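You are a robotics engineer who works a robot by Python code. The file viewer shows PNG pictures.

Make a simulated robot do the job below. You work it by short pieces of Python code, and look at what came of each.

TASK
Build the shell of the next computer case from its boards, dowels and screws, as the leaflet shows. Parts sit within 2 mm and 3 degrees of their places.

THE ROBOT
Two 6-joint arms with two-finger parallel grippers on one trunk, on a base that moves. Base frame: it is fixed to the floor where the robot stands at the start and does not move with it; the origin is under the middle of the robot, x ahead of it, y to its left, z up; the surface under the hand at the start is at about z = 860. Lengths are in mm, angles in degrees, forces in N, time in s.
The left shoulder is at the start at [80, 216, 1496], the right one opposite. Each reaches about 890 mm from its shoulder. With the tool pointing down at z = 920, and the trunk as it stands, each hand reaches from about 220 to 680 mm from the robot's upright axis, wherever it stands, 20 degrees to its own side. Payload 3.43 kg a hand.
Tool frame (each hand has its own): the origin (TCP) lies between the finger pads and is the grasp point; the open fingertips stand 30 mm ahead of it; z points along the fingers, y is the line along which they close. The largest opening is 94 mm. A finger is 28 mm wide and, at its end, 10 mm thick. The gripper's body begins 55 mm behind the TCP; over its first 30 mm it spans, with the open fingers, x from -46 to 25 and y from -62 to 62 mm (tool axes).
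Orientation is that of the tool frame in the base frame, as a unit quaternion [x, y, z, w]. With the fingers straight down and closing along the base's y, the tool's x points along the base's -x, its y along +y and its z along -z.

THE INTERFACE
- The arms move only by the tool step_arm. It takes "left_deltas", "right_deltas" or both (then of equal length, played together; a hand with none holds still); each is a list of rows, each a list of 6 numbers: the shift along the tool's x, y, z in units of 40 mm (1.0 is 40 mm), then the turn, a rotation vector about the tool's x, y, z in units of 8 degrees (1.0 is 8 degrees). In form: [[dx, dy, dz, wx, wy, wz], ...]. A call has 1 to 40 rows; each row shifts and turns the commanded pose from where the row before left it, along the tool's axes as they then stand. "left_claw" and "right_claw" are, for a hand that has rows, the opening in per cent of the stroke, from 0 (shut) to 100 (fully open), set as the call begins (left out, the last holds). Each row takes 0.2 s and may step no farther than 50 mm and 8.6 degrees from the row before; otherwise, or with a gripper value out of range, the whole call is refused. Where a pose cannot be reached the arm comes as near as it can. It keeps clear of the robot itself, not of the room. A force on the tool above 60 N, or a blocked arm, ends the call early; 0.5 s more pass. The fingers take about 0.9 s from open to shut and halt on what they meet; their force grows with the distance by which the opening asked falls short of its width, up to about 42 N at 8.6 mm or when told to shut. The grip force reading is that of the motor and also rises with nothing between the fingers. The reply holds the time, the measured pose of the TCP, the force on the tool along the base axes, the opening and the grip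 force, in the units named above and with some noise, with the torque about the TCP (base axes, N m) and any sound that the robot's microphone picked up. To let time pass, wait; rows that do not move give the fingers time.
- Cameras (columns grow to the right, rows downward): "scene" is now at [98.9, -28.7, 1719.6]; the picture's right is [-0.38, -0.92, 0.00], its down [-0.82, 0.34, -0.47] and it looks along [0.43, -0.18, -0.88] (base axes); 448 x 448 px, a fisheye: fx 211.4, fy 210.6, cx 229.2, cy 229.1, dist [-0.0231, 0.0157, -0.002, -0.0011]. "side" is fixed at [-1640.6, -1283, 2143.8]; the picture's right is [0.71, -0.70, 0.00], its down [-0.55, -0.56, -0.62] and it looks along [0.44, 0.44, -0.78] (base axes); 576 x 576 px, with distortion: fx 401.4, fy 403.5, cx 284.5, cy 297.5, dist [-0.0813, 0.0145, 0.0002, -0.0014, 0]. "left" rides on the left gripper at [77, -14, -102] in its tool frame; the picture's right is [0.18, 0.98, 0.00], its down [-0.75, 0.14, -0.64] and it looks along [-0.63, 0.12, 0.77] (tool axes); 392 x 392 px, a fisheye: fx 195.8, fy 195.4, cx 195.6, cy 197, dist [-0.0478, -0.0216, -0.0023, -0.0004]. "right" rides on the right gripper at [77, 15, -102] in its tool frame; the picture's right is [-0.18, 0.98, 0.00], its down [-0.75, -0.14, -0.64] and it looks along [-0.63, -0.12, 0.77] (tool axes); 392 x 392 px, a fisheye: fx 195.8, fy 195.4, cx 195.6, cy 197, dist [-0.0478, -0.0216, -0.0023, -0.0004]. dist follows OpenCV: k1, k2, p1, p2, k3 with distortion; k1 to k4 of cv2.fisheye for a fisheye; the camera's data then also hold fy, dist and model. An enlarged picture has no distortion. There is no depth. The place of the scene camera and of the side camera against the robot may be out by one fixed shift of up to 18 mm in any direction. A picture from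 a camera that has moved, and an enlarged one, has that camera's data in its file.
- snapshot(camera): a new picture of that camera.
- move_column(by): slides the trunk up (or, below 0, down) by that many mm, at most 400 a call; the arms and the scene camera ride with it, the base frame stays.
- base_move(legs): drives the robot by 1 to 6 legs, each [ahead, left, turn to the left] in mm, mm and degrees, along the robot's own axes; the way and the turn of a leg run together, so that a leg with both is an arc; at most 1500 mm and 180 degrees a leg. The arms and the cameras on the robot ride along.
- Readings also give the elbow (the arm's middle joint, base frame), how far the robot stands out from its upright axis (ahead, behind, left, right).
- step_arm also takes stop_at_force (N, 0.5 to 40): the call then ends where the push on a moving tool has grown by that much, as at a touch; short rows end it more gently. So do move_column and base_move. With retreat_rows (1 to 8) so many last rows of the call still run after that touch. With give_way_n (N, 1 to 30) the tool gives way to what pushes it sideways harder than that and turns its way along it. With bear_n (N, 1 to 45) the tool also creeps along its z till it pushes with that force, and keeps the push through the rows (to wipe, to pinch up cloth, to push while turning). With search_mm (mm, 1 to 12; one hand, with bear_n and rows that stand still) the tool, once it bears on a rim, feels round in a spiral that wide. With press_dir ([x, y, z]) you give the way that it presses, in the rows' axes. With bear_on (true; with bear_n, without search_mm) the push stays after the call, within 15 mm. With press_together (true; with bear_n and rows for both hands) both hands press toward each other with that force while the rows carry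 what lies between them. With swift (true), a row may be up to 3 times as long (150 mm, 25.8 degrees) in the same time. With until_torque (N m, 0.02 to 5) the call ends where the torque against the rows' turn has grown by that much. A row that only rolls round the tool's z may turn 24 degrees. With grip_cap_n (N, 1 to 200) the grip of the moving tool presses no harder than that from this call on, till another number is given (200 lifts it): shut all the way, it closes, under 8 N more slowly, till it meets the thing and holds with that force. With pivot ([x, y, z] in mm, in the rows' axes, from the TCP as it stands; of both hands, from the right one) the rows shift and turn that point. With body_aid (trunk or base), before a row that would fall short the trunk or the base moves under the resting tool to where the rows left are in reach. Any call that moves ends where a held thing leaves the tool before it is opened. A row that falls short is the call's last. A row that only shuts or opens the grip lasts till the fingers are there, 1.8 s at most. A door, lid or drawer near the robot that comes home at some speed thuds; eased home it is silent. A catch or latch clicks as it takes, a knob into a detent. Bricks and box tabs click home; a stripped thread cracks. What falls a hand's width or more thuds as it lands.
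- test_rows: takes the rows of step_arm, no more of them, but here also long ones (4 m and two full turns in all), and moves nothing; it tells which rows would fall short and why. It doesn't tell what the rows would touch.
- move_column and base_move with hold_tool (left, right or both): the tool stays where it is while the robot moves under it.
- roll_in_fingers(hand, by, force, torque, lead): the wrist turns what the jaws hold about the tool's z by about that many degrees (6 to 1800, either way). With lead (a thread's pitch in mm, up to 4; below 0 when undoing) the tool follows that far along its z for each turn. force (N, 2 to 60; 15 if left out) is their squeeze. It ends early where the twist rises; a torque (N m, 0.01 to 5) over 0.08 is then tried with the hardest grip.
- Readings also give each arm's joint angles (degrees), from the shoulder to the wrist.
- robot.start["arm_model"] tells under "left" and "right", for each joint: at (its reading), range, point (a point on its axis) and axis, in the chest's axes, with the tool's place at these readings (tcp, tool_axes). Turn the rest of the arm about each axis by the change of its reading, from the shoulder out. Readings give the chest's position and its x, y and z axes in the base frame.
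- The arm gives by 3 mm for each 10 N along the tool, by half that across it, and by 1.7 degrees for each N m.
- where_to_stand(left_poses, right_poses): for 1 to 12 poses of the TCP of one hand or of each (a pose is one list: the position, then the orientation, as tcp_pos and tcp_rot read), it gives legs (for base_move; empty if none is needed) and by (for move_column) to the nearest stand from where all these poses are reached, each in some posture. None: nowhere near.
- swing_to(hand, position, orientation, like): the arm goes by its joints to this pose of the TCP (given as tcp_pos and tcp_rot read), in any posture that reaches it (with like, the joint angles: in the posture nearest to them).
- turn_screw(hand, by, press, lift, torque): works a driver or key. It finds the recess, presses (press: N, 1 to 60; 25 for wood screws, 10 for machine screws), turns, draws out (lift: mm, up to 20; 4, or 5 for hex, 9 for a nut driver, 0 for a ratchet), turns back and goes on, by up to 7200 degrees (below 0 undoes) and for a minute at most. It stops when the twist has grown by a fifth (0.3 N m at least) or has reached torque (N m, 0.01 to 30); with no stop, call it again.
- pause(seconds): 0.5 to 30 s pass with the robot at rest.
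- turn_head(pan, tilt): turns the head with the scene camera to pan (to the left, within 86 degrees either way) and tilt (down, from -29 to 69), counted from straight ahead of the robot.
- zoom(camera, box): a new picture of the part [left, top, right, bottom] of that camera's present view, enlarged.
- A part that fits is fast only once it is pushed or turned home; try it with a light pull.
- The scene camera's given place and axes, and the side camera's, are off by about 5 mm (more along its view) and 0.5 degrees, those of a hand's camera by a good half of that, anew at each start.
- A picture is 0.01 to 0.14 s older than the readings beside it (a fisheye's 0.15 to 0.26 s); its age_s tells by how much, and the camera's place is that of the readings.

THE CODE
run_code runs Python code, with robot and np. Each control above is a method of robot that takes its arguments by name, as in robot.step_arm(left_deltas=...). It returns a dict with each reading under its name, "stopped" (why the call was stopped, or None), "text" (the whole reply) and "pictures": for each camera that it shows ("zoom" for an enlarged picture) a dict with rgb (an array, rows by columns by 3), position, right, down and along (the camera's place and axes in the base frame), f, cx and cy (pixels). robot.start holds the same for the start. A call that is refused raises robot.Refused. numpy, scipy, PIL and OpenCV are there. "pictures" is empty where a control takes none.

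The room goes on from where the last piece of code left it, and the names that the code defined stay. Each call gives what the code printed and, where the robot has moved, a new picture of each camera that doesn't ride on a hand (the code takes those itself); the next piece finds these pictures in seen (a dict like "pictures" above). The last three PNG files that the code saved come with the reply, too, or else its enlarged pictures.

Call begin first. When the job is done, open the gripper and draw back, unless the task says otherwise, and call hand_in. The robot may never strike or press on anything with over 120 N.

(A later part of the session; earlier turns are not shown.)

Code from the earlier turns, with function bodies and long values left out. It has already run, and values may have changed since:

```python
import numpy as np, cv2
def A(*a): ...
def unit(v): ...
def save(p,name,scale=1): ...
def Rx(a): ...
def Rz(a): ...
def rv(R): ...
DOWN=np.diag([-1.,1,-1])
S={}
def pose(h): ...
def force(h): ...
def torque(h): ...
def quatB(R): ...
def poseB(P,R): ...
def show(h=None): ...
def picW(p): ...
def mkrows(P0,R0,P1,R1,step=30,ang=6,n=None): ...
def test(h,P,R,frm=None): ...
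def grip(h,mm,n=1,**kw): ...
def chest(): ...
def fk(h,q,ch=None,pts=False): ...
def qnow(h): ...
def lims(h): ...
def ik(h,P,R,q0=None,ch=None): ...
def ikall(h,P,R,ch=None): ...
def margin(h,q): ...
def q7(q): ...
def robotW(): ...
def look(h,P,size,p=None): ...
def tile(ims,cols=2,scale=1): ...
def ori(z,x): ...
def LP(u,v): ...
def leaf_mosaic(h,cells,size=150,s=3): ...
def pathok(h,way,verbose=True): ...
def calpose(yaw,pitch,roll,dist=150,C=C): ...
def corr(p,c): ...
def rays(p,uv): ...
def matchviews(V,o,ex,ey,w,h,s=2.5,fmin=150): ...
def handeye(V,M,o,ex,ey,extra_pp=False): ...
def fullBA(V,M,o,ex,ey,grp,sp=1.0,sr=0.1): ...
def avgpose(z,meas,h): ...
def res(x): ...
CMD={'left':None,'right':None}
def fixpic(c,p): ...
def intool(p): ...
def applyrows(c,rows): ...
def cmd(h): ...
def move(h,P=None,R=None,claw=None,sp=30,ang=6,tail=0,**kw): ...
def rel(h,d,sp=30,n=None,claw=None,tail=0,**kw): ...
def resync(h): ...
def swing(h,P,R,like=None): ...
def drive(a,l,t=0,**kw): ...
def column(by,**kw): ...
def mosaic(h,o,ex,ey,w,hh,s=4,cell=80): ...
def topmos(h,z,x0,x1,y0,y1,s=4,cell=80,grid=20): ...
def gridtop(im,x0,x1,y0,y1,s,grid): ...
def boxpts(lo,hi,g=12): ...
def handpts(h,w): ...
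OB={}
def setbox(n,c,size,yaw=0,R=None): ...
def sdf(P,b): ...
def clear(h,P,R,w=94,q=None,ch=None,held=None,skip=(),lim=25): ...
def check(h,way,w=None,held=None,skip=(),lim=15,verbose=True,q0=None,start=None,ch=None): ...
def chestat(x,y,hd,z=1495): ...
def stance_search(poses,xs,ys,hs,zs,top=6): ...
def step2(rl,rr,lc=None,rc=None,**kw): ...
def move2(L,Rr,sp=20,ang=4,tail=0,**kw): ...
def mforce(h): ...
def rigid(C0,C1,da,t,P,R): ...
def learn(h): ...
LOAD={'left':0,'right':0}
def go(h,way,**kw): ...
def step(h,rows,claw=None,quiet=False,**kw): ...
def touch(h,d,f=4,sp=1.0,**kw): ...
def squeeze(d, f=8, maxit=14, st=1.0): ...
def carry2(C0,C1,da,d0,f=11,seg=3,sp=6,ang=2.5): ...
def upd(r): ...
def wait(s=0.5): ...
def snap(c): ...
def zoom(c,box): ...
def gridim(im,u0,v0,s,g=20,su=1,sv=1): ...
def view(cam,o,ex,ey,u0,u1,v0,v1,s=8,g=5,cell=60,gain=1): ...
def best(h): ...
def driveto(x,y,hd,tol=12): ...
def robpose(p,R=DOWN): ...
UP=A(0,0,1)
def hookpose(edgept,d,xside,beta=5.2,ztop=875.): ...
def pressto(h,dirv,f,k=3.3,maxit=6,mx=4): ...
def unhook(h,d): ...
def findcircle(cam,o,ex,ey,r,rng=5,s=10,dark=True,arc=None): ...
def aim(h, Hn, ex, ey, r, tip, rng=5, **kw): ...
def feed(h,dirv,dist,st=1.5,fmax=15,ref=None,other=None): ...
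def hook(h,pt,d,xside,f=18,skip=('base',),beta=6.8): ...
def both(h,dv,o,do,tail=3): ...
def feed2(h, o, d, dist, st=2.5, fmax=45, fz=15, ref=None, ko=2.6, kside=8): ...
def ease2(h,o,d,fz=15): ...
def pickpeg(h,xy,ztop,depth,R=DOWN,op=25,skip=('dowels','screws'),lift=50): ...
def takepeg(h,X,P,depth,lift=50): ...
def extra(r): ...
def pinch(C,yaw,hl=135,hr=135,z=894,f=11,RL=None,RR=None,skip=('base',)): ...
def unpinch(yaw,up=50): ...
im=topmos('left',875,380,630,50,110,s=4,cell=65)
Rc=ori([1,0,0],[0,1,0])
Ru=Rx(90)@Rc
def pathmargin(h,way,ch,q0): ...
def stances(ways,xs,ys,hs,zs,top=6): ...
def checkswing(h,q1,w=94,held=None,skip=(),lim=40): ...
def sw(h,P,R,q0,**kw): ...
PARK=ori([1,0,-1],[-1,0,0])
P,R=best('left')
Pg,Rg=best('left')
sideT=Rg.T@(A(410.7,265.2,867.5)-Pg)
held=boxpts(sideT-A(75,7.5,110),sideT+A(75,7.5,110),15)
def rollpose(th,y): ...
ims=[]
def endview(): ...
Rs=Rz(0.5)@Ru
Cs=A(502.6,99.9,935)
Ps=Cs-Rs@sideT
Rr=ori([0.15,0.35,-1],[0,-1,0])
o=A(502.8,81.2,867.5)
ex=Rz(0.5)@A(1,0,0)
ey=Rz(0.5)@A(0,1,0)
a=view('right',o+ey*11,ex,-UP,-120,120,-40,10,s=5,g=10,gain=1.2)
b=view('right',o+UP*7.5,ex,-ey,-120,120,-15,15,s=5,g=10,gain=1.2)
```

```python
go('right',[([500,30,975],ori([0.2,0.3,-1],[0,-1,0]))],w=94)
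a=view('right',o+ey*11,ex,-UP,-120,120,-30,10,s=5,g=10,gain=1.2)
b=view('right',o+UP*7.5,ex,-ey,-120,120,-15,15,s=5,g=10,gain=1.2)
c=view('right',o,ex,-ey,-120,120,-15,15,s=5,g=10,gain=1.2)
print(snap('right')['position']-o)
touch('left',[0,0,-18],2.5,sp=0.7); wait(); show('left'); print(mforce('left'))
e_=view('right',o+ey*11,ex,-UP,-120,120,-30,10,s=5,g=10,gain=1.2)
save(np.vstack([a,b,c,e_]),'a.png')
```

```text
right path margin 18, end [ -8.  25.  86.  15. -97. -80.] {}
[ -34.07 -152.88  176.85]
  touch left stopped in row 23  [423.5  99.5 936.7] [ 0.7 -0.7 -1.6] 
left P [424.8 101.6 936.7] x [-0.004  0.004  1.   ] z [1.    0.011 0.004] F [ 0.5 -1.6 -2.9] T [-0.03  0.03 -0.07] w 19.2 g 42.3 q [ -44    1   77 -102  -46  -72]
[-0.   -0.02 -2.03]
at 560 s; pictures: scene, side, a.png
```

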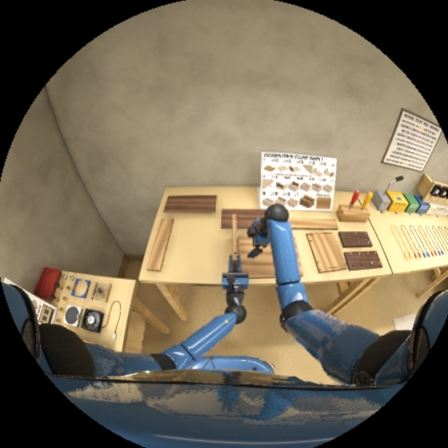

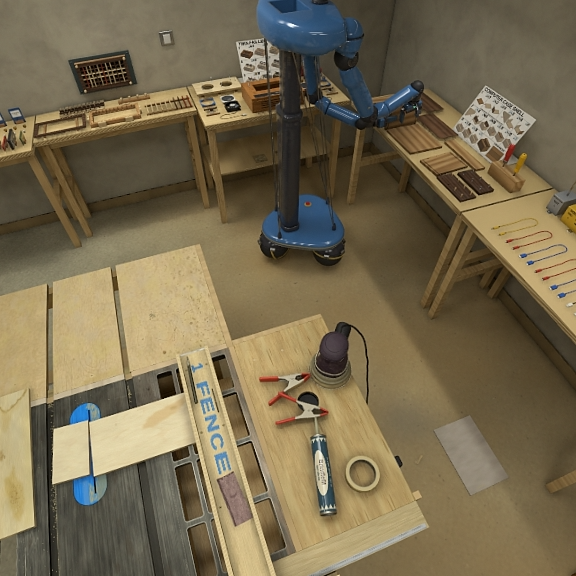

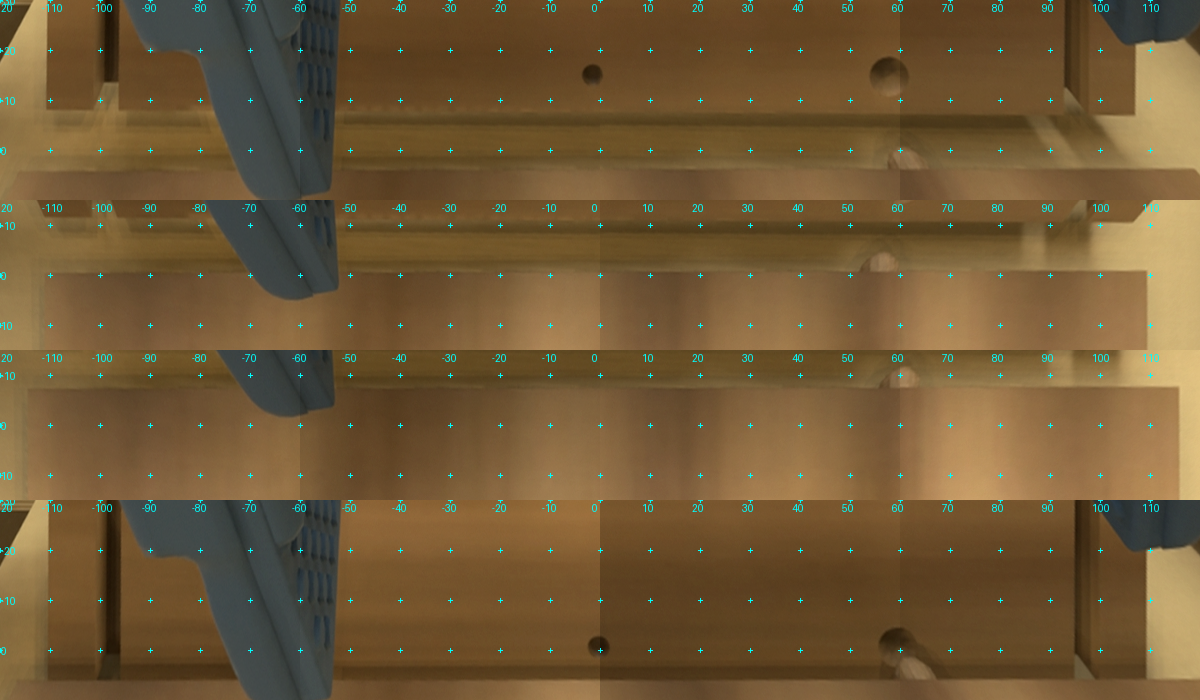

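```python
rel('left',[-0.4,0,-0.7],tail=3); print(mforce('left'),torque('left'))
feed('left',-ey,6,1.0,4)
a=view('right',o+ey*6,ex,-UP,-120,120,-30,10,s=5,g=10,gain=1.2)
b=view('right',o+UP*7.5,ex,-ey,-120,120,-15,15,s=5,g=10,gain=1.2)
save(np.vstack([a,b]),'a.png')
```

```text
[ 0.65 -0.13 -1.25] [-0.01  0.28 -0.05]
   s 0.7 (cmd 1.4) F along 0.8 Ftool [ 1.  -0.8  0. ] T [0.16 0.39 0.08] 
   s 0.6 (cmd 2.4) F along 1.2 Ftool [ 1.4 -1.2 -0.2] T [0.13 0.3  0.06] 
   s 2.4 (cmd 3.4) F along 1.2 Ftool [ 2.  -1.1  0.9] T [-0.03 -0.35  0.05] 
   s 3.7 (cmd 4.4) F along 2.2 Ftool [ 3.3 -2.2 -0.3] T [-0.06 -0.41  0.04] 
   s 4.3 (cmd 5.4) F along 1.6 Ftool [ 3.  -1.6 -0.1] T [-0.02 -0.28  0.05] 
   s 5.6 (cmd 6.4) F along 0.3 Ftool [-0.7 -0.3 -0.6] T [ 0.01 -0.17  0.01]
at 567 s; pictures: scene, side, a.png
```

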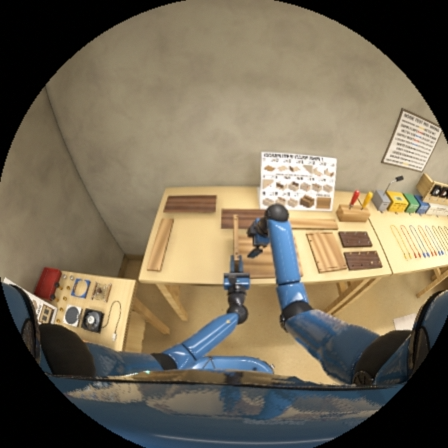

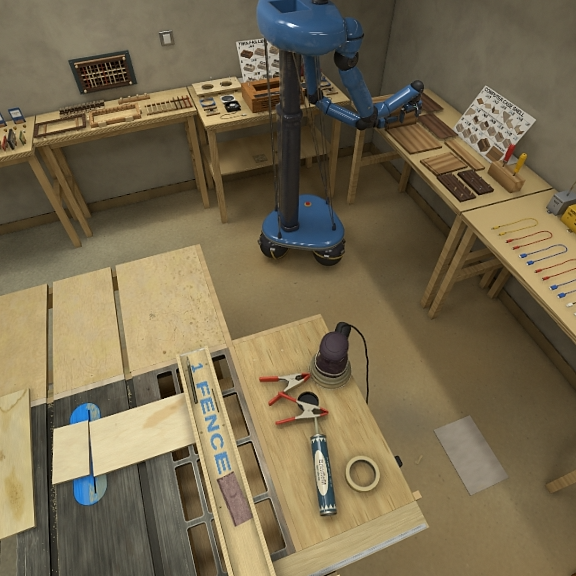

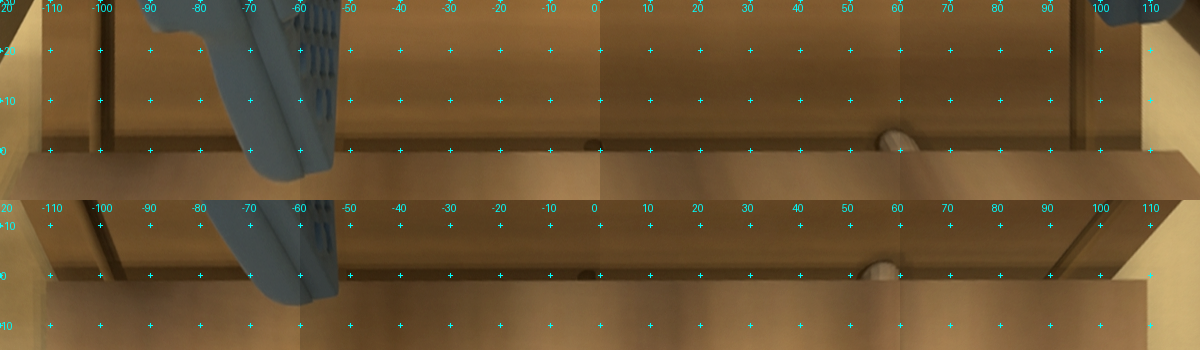

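```python
lib25 = r'''
def pushpose(pt,d,al=62,zlow=862):
    # fingertips side by side, their front corners at pt (on an upright face), pushing along d; motor side toward the face
    d=unit(d); a=np.radians(al); z=d*np.cos(a)-UP*np.sin(a); x=-d*np.sin(a)-UP*np.cos(a); R=ori(z,x)
    P=A(pt[0],pt[1],0)-d*(30*np.cos(a)+14*np.sin(a)); P[2]=zlow+30*np.sin(a)+14*np.cos(a); return P,R
'''
open('lib25.py','w').write(lib25); exec(lib25)
grip('left',24,n=2); grip('left',40,n=1); LOAD['left']=0; show('left')
setbox('sideL',o+ey*13+A(0,0,67.5),[220,15,150],0.5)
go('left',[(cmd('left')[0]-85*ex,cmd('left')[1])],sp=8)
a=view('right',o+ey*6,ex,-UP,-120,120,-30,10,s=5,g=10,gain=1.2)
b=view('right',o+UP*7.5,ex,-ey,-120,120,-15,15,s=5,g=10,gain=1.2)
save(np.vstack([a,b]),'a.png')
d=-ey; Pp,Rp=pushpose(o+ey*21,d); Fr=o-ey*271
out=stances([('left',[(Pp+A(0,30,60),Rp),(Pp,Rp)],[[0,20,70,30,-80,-90]]),('right',[hookpose(Fr,d,-1,6.8)],[[0,20,70,0,-80,0]])],[-110,-50,10],[-30,50,130],[0],[1400,1495],4)
```

```text
left P [424.7  93.8 934.7] x [-0.     0.001  1.   ] z [1.    0.011 0.   ] F [ 0.3  0.7 -0.2] T [-0.01 -0.03 -0.03] w 40.5 g 0.0 q [ -45    2   76 -102  -47  -72]
  left path margin 50, end [-57.  -7.  85. -97. -58. -76.] {'tips-sideL': 12.7, 'fingers-sideL': 12.7}
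(30, -50, 130, 0, 1495) [(array([-11.,  21.,  70.,  27., -85., -80.]), array([-14.,  25.,  53.,  29., -72., -83.])), (array([ 10.,  22.,  62.,   7., -85., -11.]), array([ 10.,  22.,  62.,   7., -85., -11.]))]
(25, -50, 50, 0, 1495) [(array([ -1.,  19.,  72.,  28., -90., -88.]), array([ -5.,  22.,  57.,  29., -78., -90.])), (array([  1.,  21.,  64.,   7., -85.,  -2.]), array([  1.,  21.,  64.,   7., -85.,  -2.]))]
(25, 10, 130, 0, 1495) [(array([-12.,  10.,  85.,  27., -88., -76.]), array([-16.,  13.,  70.,  28., -76., -78.])), (array([ 12.,  11.,  77.,   7., -90., -12.]), array([ 12.,  11.,  77.,   7., -90., -12.]))]
(21, 10, 50, 0, 1495) [(array([ -2.,   9.,  87.,  28., -94., -86.]), array([ -6.,  10.,  74.,  28., -82., -87.])), (array([  1.,  10.,  79.,   7., -89.,  -1.]), array([  1.,  10.,  79.,   7., -89.,  -1.]))]
at 572 s; pictures: scene, side, a.png
```

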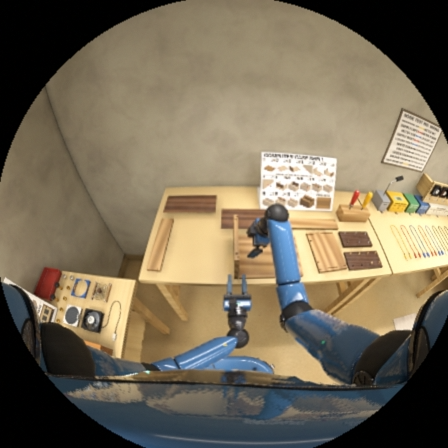

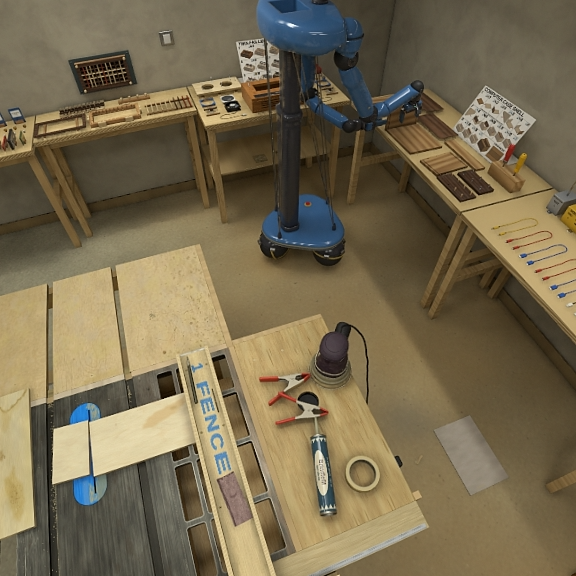

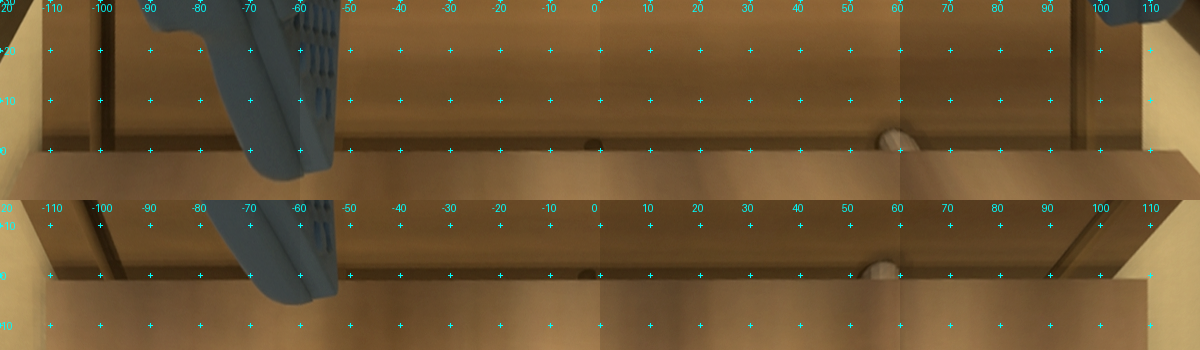

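```python
go('right',[([500,-90,985],ori([0.4,0,-1],[-1,-0.3,0]))])
go('left',[([335,230,960],ori([1,-0.1,-0.3],[0,0,1])),([420,260,960],ori([0.3,-0.3,-1],[0.3,1,0]))])
column(95); driveto(-30,80,0)
go('left',[(Pp+A(0,60,90),Rp),(Pp+A(0,25,25),Rp)],claw=100)
hook('right',Fr,d,-1)
go('left',[(Pp+A(0,7,0),Rp)],sp=5); show()
save(snap('left'),'b.png',1.5)
```

```text
right path margin 18, end [ -0.  19.  97.  -0. -94. -18.] {}
  left path margin 18, end [  -4.    8.  107.   15.  -97. -101.] {}
  chest [-108.5   122.52 1495.1 ] None 
  base [-27.6  75.    0.1]
  left path margin 17, end [ -6.  17.  69.  28. -84. -87.] {}
  right path margin 20, end [  5.  16.  76.   7. -92.  -5.] {}
  right path margin 27, end [  5.  16.  71.   7. -88.  -5.] {'tips-table': 4.7}
  at edge [-0.2 -0.6  0.2]
  press right [-2.6 -3.  15.6] [ 503.6 -146.9  897.4]
  left path margin 34, end [ -8.  18.  62.  28. -78. -87.] {'tips-table': 2.0, 'tips-sideL': 7.5}
left P [503.4 134.8 895.1] x [-0.009  0.884 -0.467] z [ 0.006 -0.467 -0.884] F [-0.1  0.8  0.1] T [ 0.04  0.01 -0.01] w 94.0 g 0.1 q [ -8  18  62  28 -78 -87]
right P [ 503.6 -146.9  897.4] x [-1.    -0.01  -0.004] z [ 0.002  0.137 -0.991] F [-2.4 -3.  15.6] T [0.71 0.13 0.09] w 93.9 g 0.0 q [  5  17  69   8 -87  -6]
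at 598 s; pictures: scene, side, b.png
```

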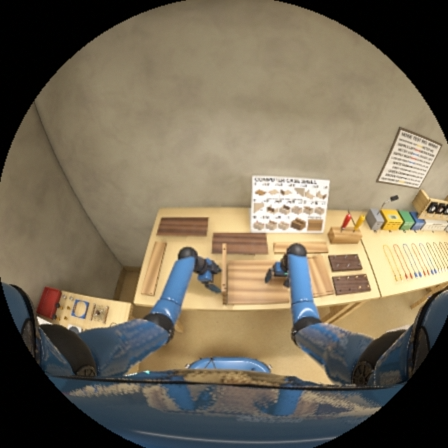

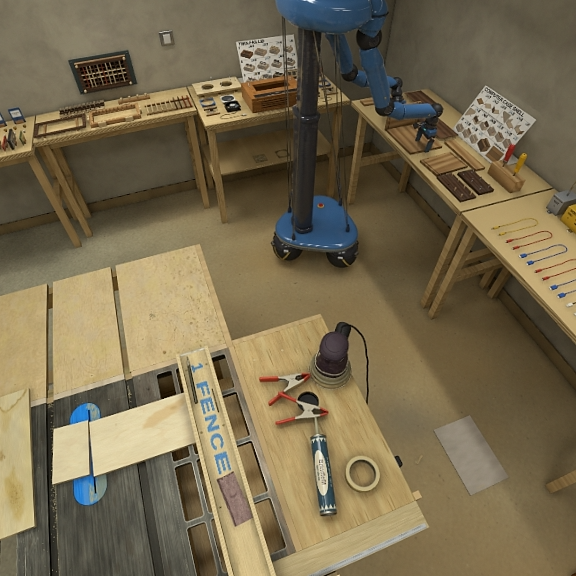

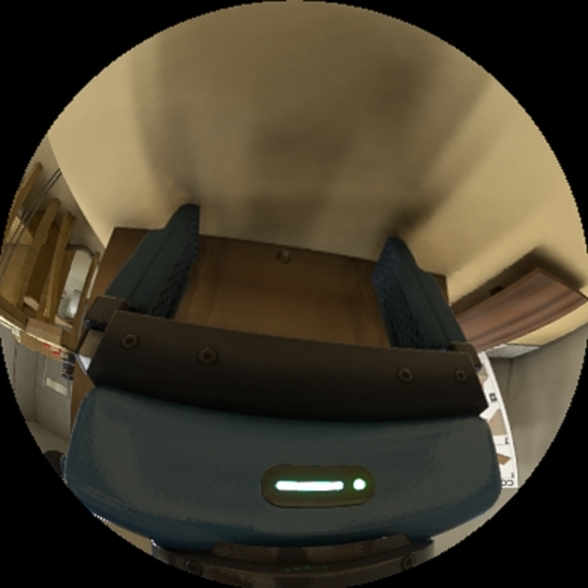

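```python
feed2('left','right',d,18,1.5,14,ref=Pp,kside=0)
zs=look('scene',o+A(0,0,60),300); save(zs,'a.png',2)
```

```text
s -2.7 other -0.1 rel -2.5  F 0.2 Ftool [0.2 0.1] other F 4.9 z 15.4
   s -1.6 other -0.1 rel -1.4  F -0.1 Ftool [ 0.  -0.1] other F 7.6 z 15.6
   s -0.8 other -0.2 rel -0.6  F -0.1 Ftool [-0.2 -0.2] other F 7.1 z 15.7
   s -0.0 other -0.3 rel 0.2  F 1.3 Ftool [1.2 0.3] other F 7.8 z 13.0
   s 1.6 other -0.4 rel 2.0  F 2.2 Ftool [1.9 0.3] other F 7.4 z 15.1
   s 1.7 other -0.4 rel 2.1  F 5.8 Ftool [ 5. -0.] other F 9.2 z 15.2
   s 0.7 other -0.6 rel 1.3  F 8.6 Ftool [ 7.7 -0. ] other F 10.8 z 15.0
   s 2.1 other -1.0 rel 3.1  F 12.2 Ftool [10.9  0.2] other F 12.3 z 14.2
   s 2.8 other -1.1 rel 3.9  F 15.1 Ftool [13.2  0.1] other F 15.1 z 16.8
at 607 s; pictures: scene, side, a.png
```

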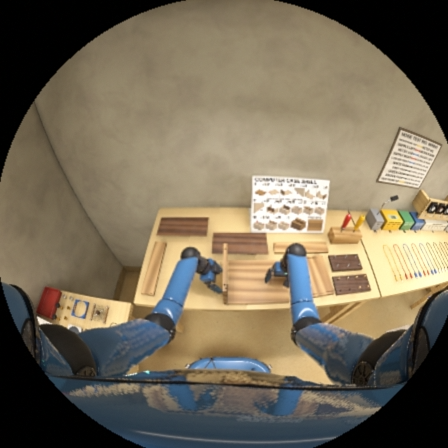

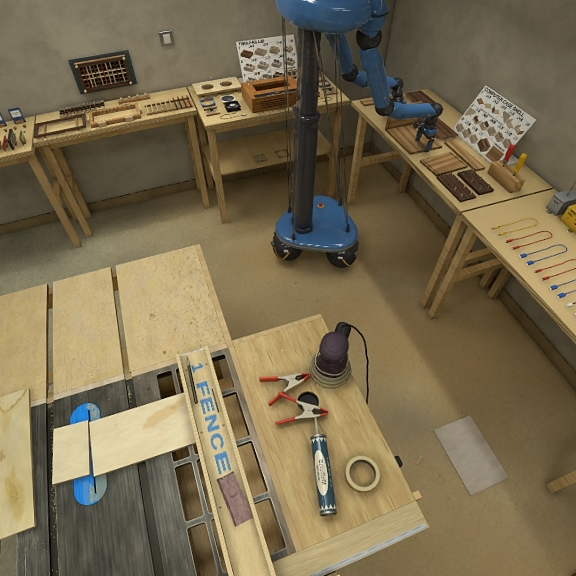

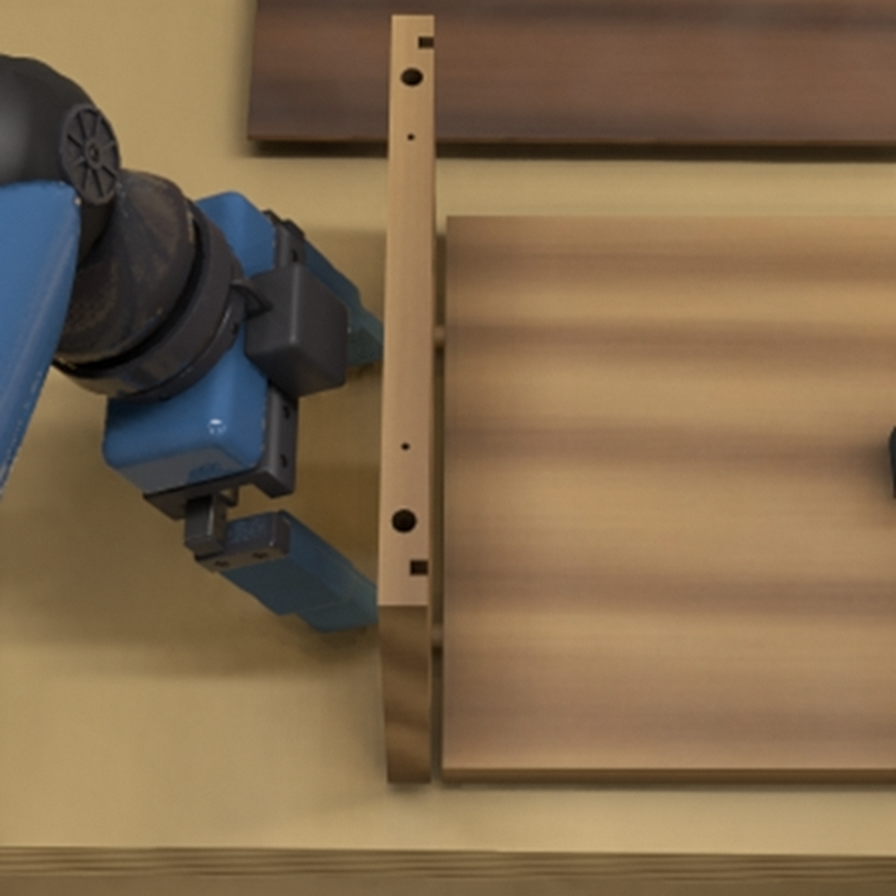

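```python
lib26 = r'''
def feed2(h,o,d,dist,st=2.5,fmax=45,fz=15,ref=None,ko=2.6,kside=8):
    d=unit(d); P0=pose(h)[0] if ref is None else ref; n=int(np.ceil(dist/st)); O0=pose(o)[0]; C0=cmd(o)[0]
    if h+'_mean force' not in S: wait()
    f0=min(max(0,mforce(o)@d),max(0,-mforce(h)@d))
    for i in range(n):
        fo=mforce(o); f=mforce(h); g=min(max(0,fo@d),max(0,-f@d))
        do=-d*np.clip((g-f0)/ko+(cmd(o)[0]-C0)@d,-2,2.5)
        if fz is not None: do=do-UP*np.clip((fz-fo[2])/6,-1,1)
        side=f-d*(f@d); side=np.clip(side/kside,-0.4,0.4) if kside else 0*side
        r=both(h,d*dist/n+side,o,do); f=mforce(h)
        s=(pose(h)[0]-P0)@d; so=(pose(o)[0]-O0)@d
        print('   s %.1f other %.1f rel %.1f  F %.1f'%(s,so,s-so,-f@d),'side',(f-d*(f@d)).round(1),'other F %.1f z %.1f'%(mforce(o)@d,mforce(o)[2]))
        if r['stopped'] or -f@d>fmax: break
'''
open('lib26.py','w').write(lib26); exec(lib26)
feed2('left','right',d,24,2,36,ref=Pp)
zs=look('scene',o+A(0,0,60),300); save(zs,'a.png',2)
```

```text
s 3.3 other 0.0 rel 3.3  F 16.8 side [-0.3 -0.   0. ] other F 14.1 z 14.2
   s 4.6 other 0.0 rel 4.6  F 20.2 side [ 0.4  0.  -0.3] other F 14.6 z 14.2
   s 4.2 other -0.0 rel 4.3  F 22.3 side [ 0.3  0.  -0.6] other F 16.8 z 16.6
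   s 6.2 other -0.1 rel 6.4  F 25.6 side [ 0.   0.  -0.1] other F 19.9 z 13.5
   s 6.8 other -0.1 rel 6.9  F 29.2 side [-0.1 -0.   0. ] other F 22.9 z 15.9
   s 6.5 other -0.4 rel 6.8  F 32.2 side [0.1 0.  0.8] other F 25.6 z 15.6
   s 7.0 other -0.4 rel 7.4  F 36.4 side [-0.3 -0.   0.4] other F 27.1 z 13.7
at 614 s; pictures: scene, side, a.png
```

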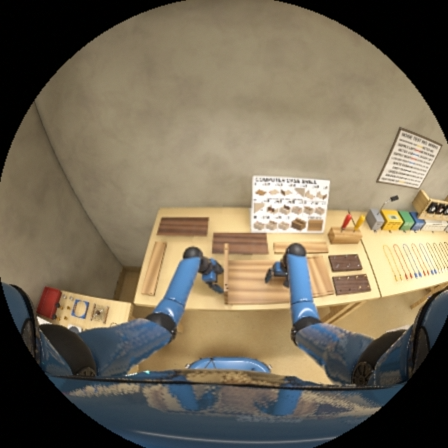

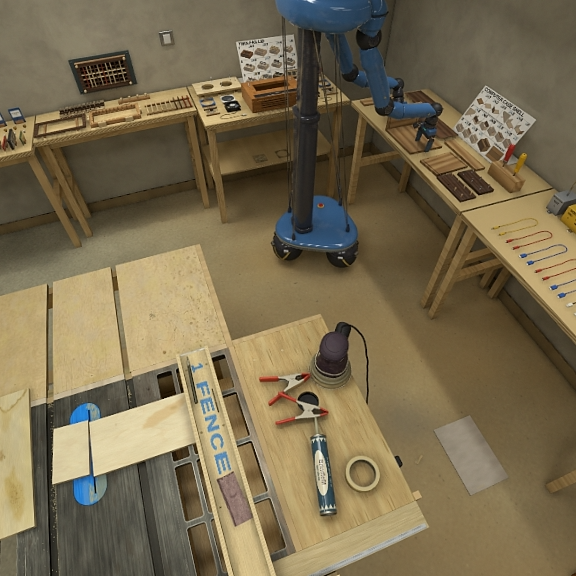

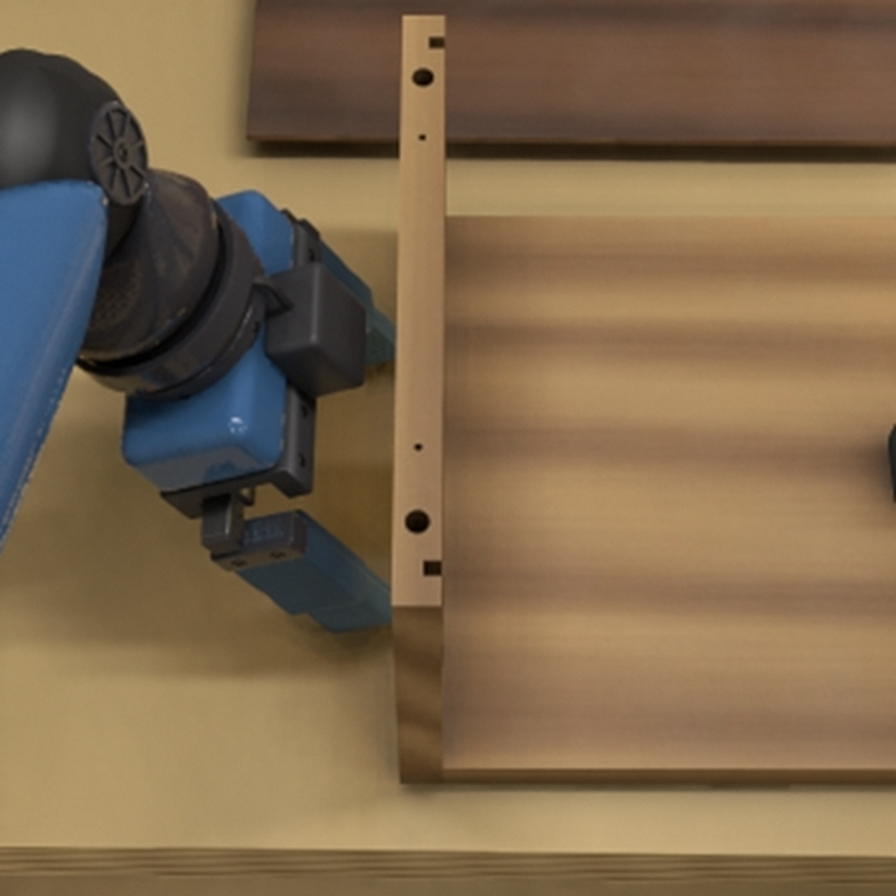

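```python
feed2('left','right',d,4,1.5,41,ref=Pp)
lib27 = r'''
def easeto(h,o,d,ft=10):
    for i in range(12):
        f=-mforce(h)@d; fo=mforce(o)@d
        if f<ft+2: break
        both(h,-d*min(3,(f-ft)/2.8+0.3),o,d*np.clip((fo-ft)/2.6,0,3),tail=2)
    print('  eased',mforce(h).round(1),mforce(o).round(1))
def setcase(C,yaw,sides='L',top=None):
    C=A(C[0],C[1],867.5); Q=Rz(yaw); setbox('base',C,[220,270,15],yaw)
    if 'L' in sides: setbox('sideL',C+Q@A(0,142.5,67.5),[220,15,150],yaw)
    if 'R' in sides: setbox('sideR',C+Q@A(0,-142.5,67.5),[220,15,150],yaw)
'''
open('lib27.py','w').write(lib27); exec(lib27)
easeto('left','right',d,12)
for i in range(4):
    if mforce('right')[2]<2: break
    rel('right',[0,0,min(2,mforce('right')[2]/5+0.5)],tail=3)
print(mforce('right'),mforce('left')); squeeze(d,10)
C0=A(503.2,-54.8,867.5); C1=A(454,-50,867.5)
for h in ('left','right'): check(h,[rigid(C0,C1,44.5,t,*cmd(h)) for t in (0.25,0.5,0.75,1)],skip=('base','sideL'))
```

```text
s 7.7 other 0.0 rel 7.7  F 39.8 side [-0.6 -0.   1.1] other F 30.0 z 15.3
   s 8.0 other 0.2 rel 7.8  F 42.7 side [-0.  -0.   0.6] other F 33.1 z 15.8
  eased [-0.  12.7 -0.1] [-1.  -7.7 17. ]
[ 0.89 -8.34  2.5 ] [-0.31 12.69  0.47]
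  squeeze 0 [-0.3 12.7  0.5] [ 0.9 -8.3  2.5] gap 267.1
  left path margin 39, end [-36. -14. 100.   5. -58. -11.] {'tips-table': 2.2}
  right path margin 27, end [ -1.  22.  61.   5. -88. -44.] {'tips-table': 0.4}
at 622 s; pictures: scene, side
```

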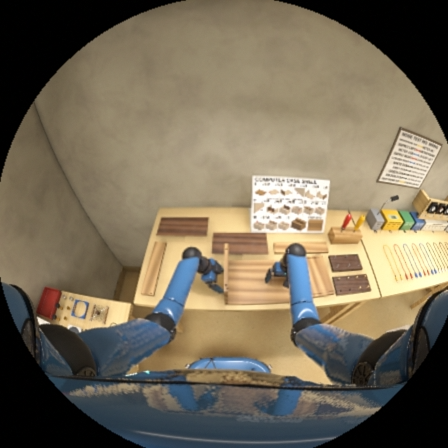

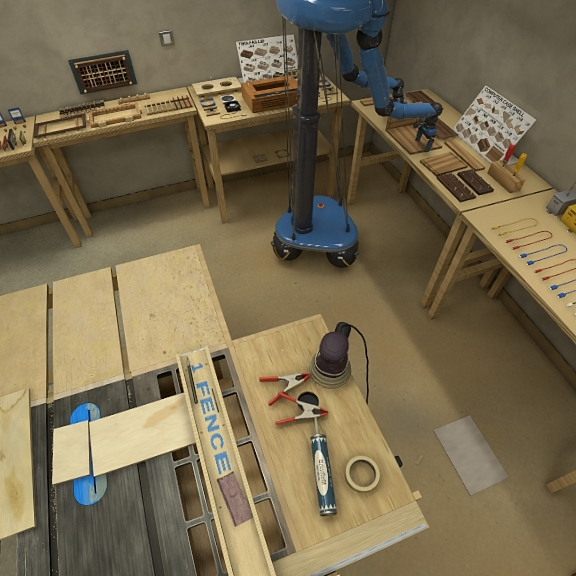

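```python
rel('right',[0,0,1.5],tail=3); show()
carry2(C0,C1,44.5,d,f=12); show()
yaw=45; d=Rz(yaw)@A(0,-1,0); lat=np.cross(UP,d); setcase(C1,yaw)
move2((cmd('left')[0]-d*10,cmd('left')[1]),(cmd('right')[0]+d*8+A(0,0,2),cmd('right')[1]),sp=2,tail=1)
rel('right',[0,0,50],sp=10); learn('right')
go('left',[(cmd('left')[0]-d*35+A(0,0,15),cmd('left')[1])],sp=10)
E=C1-150*d
a=view('left',E,-lat,-UP,-60,60,-30,12,s=8,gain=1.3)
save(a,'a.png'); save(look('scene',C1+A(0,0,40),420),'b.png',2); show()
```

```text
left P [503.7 120.9 893.1] x [-0.008  0.888 -0.459] z [ 0.004 -0.459 -0.888] F [-0.  11.2  0. ] T [ 0.22  0.   -0.02] w 94.0 g 0.0 q [-10  19  62  28 -77 -85]
right P [ 503.8 -146.7  899.5] x [-1.    -0.008 -0.003] z [ 0.002  0.113 -0.994] F [ 0.5 -7.   1.3] T [-0.04  0.01  0.07] w 94.0 g 0.1 q [  4  16  70   6 -87  -5]
  squeeze 0 [-1.8  9.7  1.8] [  4.7 -10.7  -0.6] gap 266.8
  squeeze 0 [-4.9 10.4  1.2] [ 7.8 -9.5 -1.7] gap 266.7
  squeeze 0 [-6.2  7.5  1. ] [ 8.8 -5.8 -2.1] gap 266.6
left P [331.8  74.  894.1] x [-0.619  0.64  -0.455] z [ 0.318 -0.326 -0.89 ] F [-6.1  7.4  0.9] T [ 0.13  0.17 -0.43] w 94.0 g 0.0 q [-35 -14 100   6 -59 -13]
right P [ 520.9 -114.   900.3] x [-0.711 -0.703 -0.   ] z [-0.073  0.074 -0.995] F [ 7.9 -5.4 -2. ] T [-0.13 -0.24 -0.05] w 94.0 g 0.4 q [ -1  22  62   4 -88 -44]
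  left path margin 39, end [-34. -21. 108.   6. -60. -13.] {}
left P [300.9 105.4 909.6] x [-0.624  0.626 -0.468] z [ 0.33  -0.331 -0.884] F [-0.6 -1.1 -0.1] T [0.01 0.   0.  ] w 94.0 g 0.0 q [-33 -21 108   6 -60 -14]
right P [ 521.7 -117.2  949.8] x [-0.711 -0.703  0.001] z [-0.084  0.083 -0.993] F [-0.2  0.1  0.4] T [-0.01 -0.    0.  ] w 94.0 g 0.1 q [  0  21  72   5 -98 -44]
at 634 s; pictures: scene, side, a.png, b.png
```

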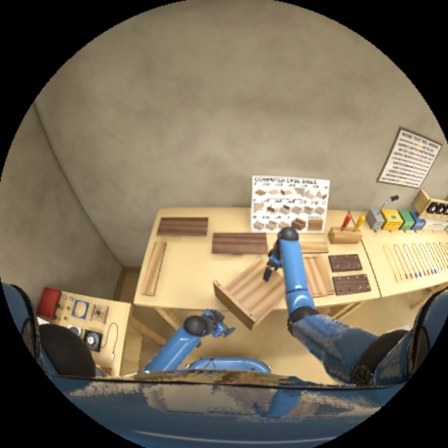

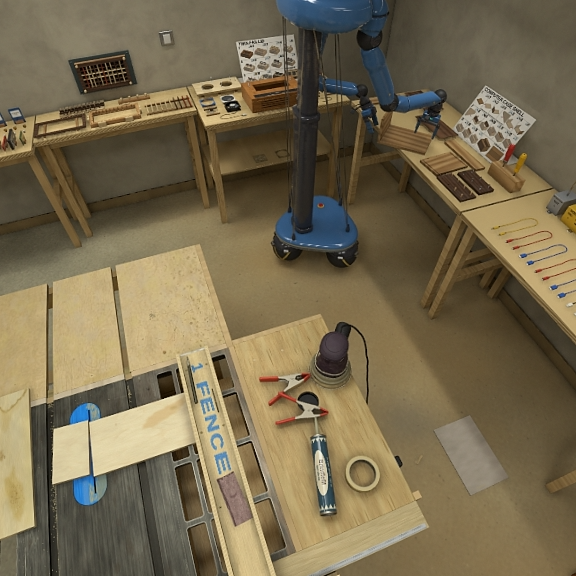

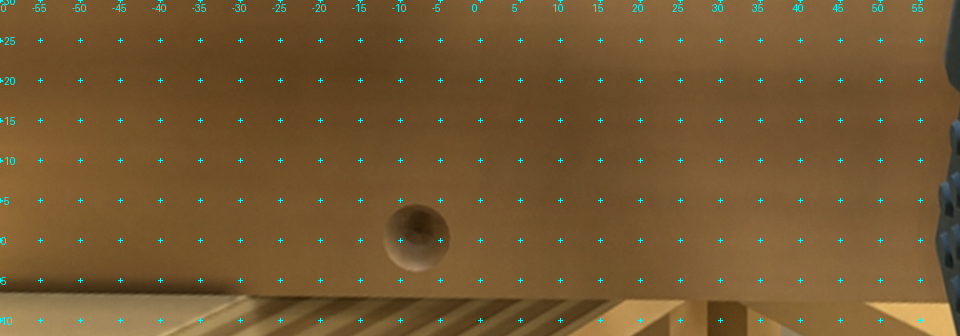

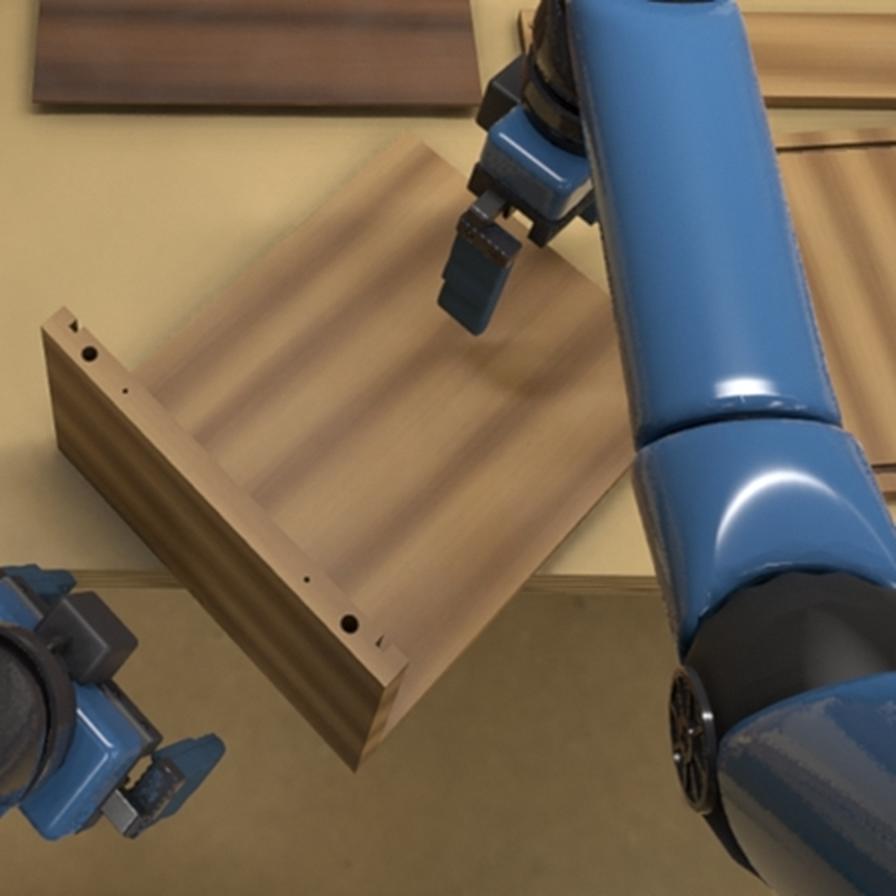

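```python
go('right',[(A(540,-110,1010),Rz(45)@DOWN)])
F=C1+135*d
a=view('right',A(F[0],F[1],875),-lat,d,-135,125,-30,15,s=4,g=10); save(a,'a.png')
go('right',[(A(470,-50,1010),ori(-d*0.25-UP,d))])
b=view('right',A(E[0],E[1],875)+15*d,-lat,d,-135,125,-20,20,s=4,g=10); save(np.vstack([a,b]),'a.png'); show('right')
```

```text
right path margin 11, end [  -3.   22.   82.   -0. -104.  -42.] {}
  right path margin 1, end [  -7.   17.   89.   12. -114. -124.] {}
right P [ 469.8  -50.2 1010.5] x [ 0.683 -0.69  -0.24 ] z [-0.168  0.17  -0.971] F [ 0.3 -0.2  0.1] T [ 0.04 -0.01  0.  ] w 94.0 g 0.0 q [  -7   17   89   12 -114 -124]
at 640 s; pictures: scene, side, a.png
```

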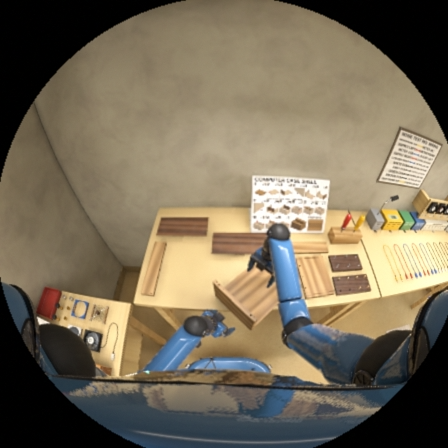

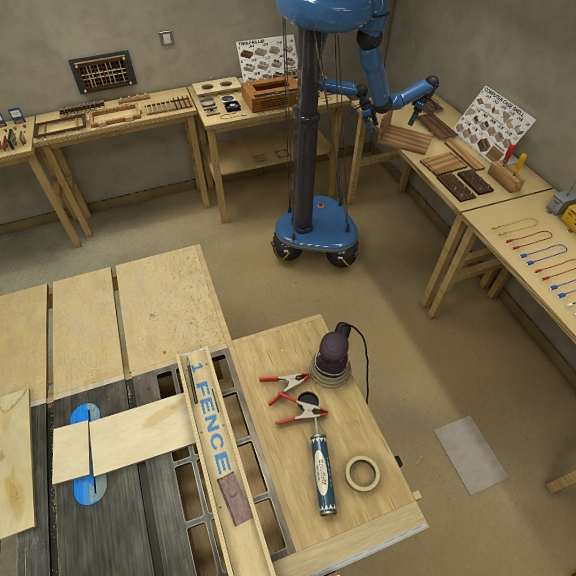

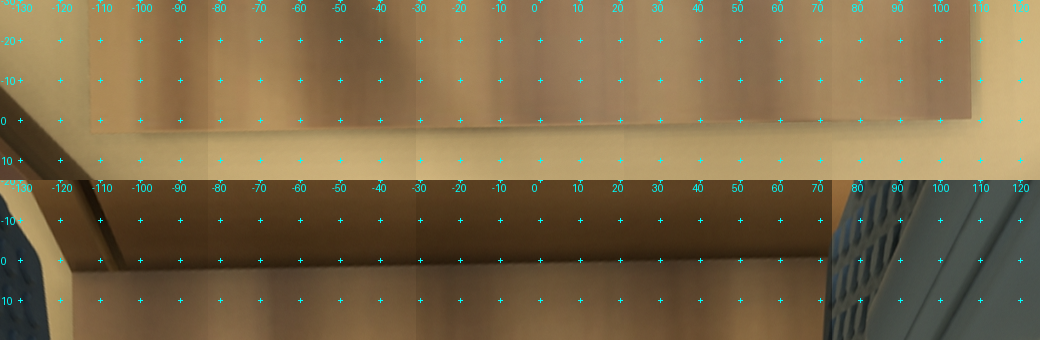

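```python
F=F+1.4*d+2.2*lat; yaw=44.06; d=Rz(yaw)@A(0,-1,0); lat=np.cross(UP,d); setcase(F-135*d,yaw)
P,R=hookpose(F,d,-1,6.8)
go('right',[(A(530,-110,1000),Rz(45)@DOWN),(P+5*d+A(0,0,25),R)],skip=('base',))
go('right',[(P+4*d+A(0,0,2.5),R)],sp=6,skip=('base',),stop_at_force=6)
move('right',P-9*d+A(0,0,2.5),R,sp=1.5,tail=3); print(mforce('right')); rel('right',5*d,sp=2); rel('right',[0,0,60],sp=12)
F=F-8.5*d; E=F-285*d; setcase(F-135*d,yaw)
go('left',[(A(300,190,950),ori(d*0.3-UP,-d-lat*0.3)),(A(330,290,970),DOWN)],claw=25)
go('right',[robpose([380,-330,980])])
driveto(-120,-20,0)
go('left',[robpose([520,-30,1060],ori([0.3,0,-1],[-1,0,0]))])
driveto(-20,-400,-10)
X,P,im=pickpeg('left',(560.8,-466),895,5); save(im,'a.png',2)
```

```text
right path margin 2, end [ -0.  23.  65.   5. -93. -44.] {}
  right path margin 27, end [ -0.  23.  60.   5. -88. -44.] {'tips-table': 5.2}
[ 2.3  -3.49  0.76]
  left path margin 11, end [  -1.  -12.  116.   -0. -104.    1.] {}
  right path margin 9, end [  21.   -5.  111.   -0. -106.  -21.] {}
  base [-123.7  -20.9    0.1]
  left path margin 11, end [-33.  18.  95.  -9. -99.  30.] {'tips-sideL': -7.4, 'fingers-sideL': 7.6}
Traceback (most recent call last):
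  File "code79", line 11, in <module>
    go('left',[robpose([520,-30,1060],ori([0.3,0,-1],[-1,0,0]))])
    ~~^^^^^^^^^^^^^^^^^^^^^^^^^^^^^^^^^^^^^^^^^^^^^^^^^^^^^^^^^^^
RuntimeError: path not clear
at 657 s; pictures: scene, side
```

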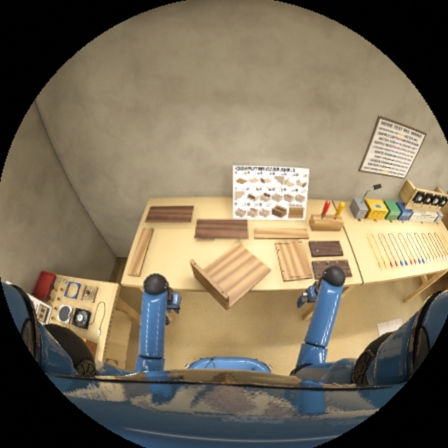

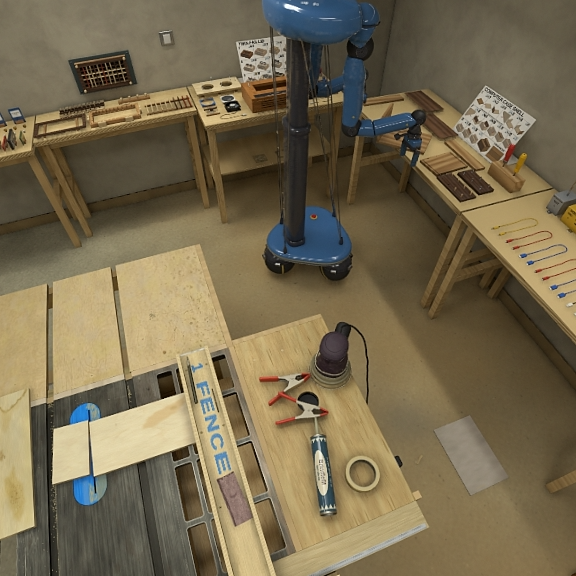

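```python
lib28 = r'''
HELD={'left':None,'right':None}
def checkdrive(legs,skip=(),lim=25):
    x,y,hd=robotW(); c0,C0=chest(); cl={}; st={h:pose(h) for h in ('left','right')}; p=A(x,y,0); a=hd; p0=p.copy(); a0=hd
    for l in legs:
        for t in np.linspace(0,1,max(2,int(np.hypot(l[0],l[1])/30+abs(l[2])/4)+1)):
            pp=p+Rz(a)@A(l[0],l[1],0)*t; Q=Rz(a+l[2]*t-a0); T=lambda v: pp+Q@(v-p0)
            for h in st:
                for k,v in clear(h,T(st[h][0]),Q@st[h][1],S[h+'_width'],qnow(h),(T(c0),Q@C0),HELD[h],skip,lim).items(): cl[h[0]+':'+k]=min(v,cl.get(h[0]+':'+k,99))
        p=p+Rz(a)@A(l[0],l[1],0); a+=l[2]
    if cl: print('  drive clearance',cl)
    return not cl or min(cl.values())>12
def driveto(x,y,hd,tol=12,turnfirst=False,skip=()):
    for i in range(2):
        x0,y0,h0=robotW(); t=hd-h0; v=Rz(-(hd if turnfirst else h0))@A(x-x0,y-y0,0)
        if np.hypot(v[0],v[1])<tol and abs(t)<1.5: break
        legs=[[float(v[0]),float(v[1]),0.]] if np.hypot(v[0],v[1])>3 else []
        if abs(t)>1: legs.insert(0 if turnfirst else len(legs),[0.,0.,float(t)])
        if not checkdrive(legs,skip): raise RuntimeError('drive not clear')
        r=upd(robot.base_move(legs=legs)); CMD['left']=CMD['right']=None
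        if r['stopped'] or extra(r): print('  [',r['stopped'],extra(r),']'); break
    print('  base',np.round(robotW(),1))
def travel(h,via=None,**kw):
    sg=1 if h=='left' else -1
    P,R=robpose([500,sg*215,chest()[0][2]-365],PARK); return go(h,(via or [])+[(P,R)],held=HELD[h],sp=40,ang=8,**kw)
'''
open('lib28.py','w').write(lib28); exec(lib28)
travel('left'); travel('right')
driveto(-20,-420,-15)
X,P,im=pickpeg('left',(560.8,-466),895,5); save(im,'a.png',2)
```

```text
left path margin 13, end [ -0.  -8. 131.  -0. -78.   0.] {}
  right path margin 10, end [  0.  -8. 131.   0. -78.  -0.] {}
  base [ -15.6 -416.6  -14.6]
  left path margin 20, end [-13.  25.  69.   0. -93.  28.] {}
  left path margin 24, end [-13.  25.  63.  -0. -89.  28.] {}
  top at [ 561.6 -467.6  895. ] tool [ 0.1 -2.1 39.4] score 0.31
at 670 s; pictures: scene, side, a.png
```

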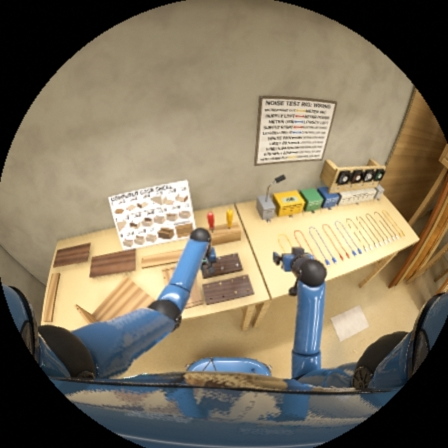

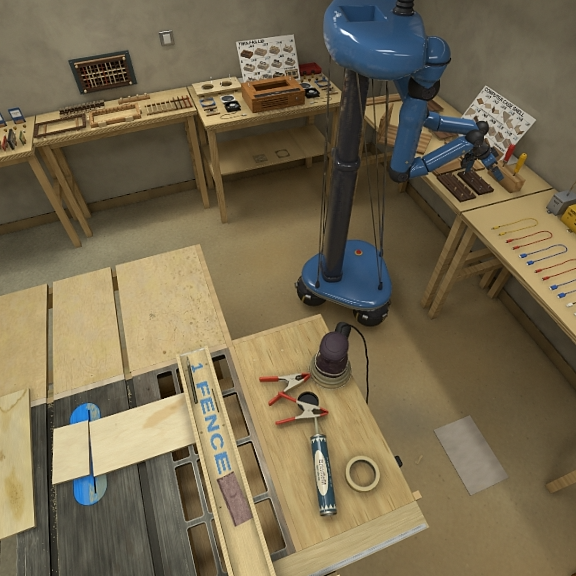

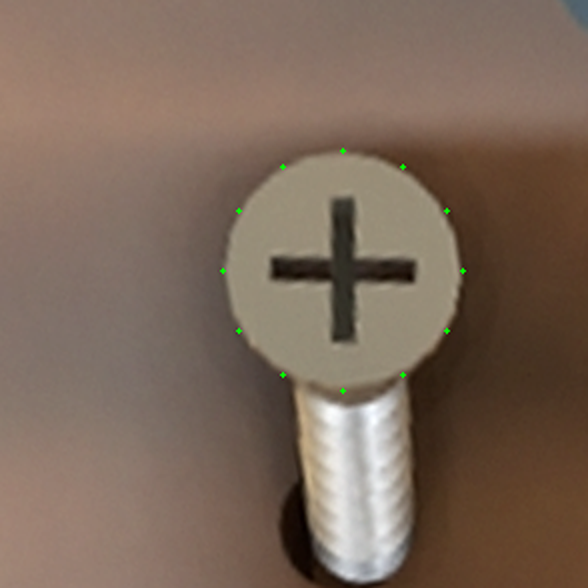

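```python
a=takepeg('left',X,P,6,lift=70)
Pl,Rl=best('left')
Rq=ori([0.2,1,-0.7],[-1,0,-0.5]); 
go('right',[(Pl+A(30,-220,50),ori([0.6,0.5,-0.7],[-1,0,-0.5]))])
Pl,Rl=best('left'); print(snap('right')['position']-Pl)
b=view('right',Pl,Rl[:,0],Rl[:,2],-25,25,15,70,s=9)
a=view('left',Pl,Rl[:,1],Rl[:,2],-12,12,20,75,s=9)
save(tile([a,b],2),'a.png'); show()
```

```text
closed 6.2 [ 0.1 -0.4 -0.2]
  right path margin 20, end [  2.  22.  75.  41. -71. -26.] {}
[ -90.78 -247.78   78.43]
left P [ 560.9 -468.3  988.1] x [-1.     0.002  0.003] z [-0.003 -0.003 -1.   ] F [-0.6  0.2  0.3] T [ 0.01  0.03 -0.02] w 6.2 g 42.7 q [-14  25  74   0 -99  28]
right P [ 591.7 -689.3 1039.7] x [-0.791  0.107 -0.603] z [ 0.572  0.479 -0.666] F [-0.5  0.6 -0.8] T [-0.03 -0.01  0.  ] w 94.0 g 0.0 q [  2  22  75  41 -71 -25]
at 679 s; pictures: scene, side, a.png
```

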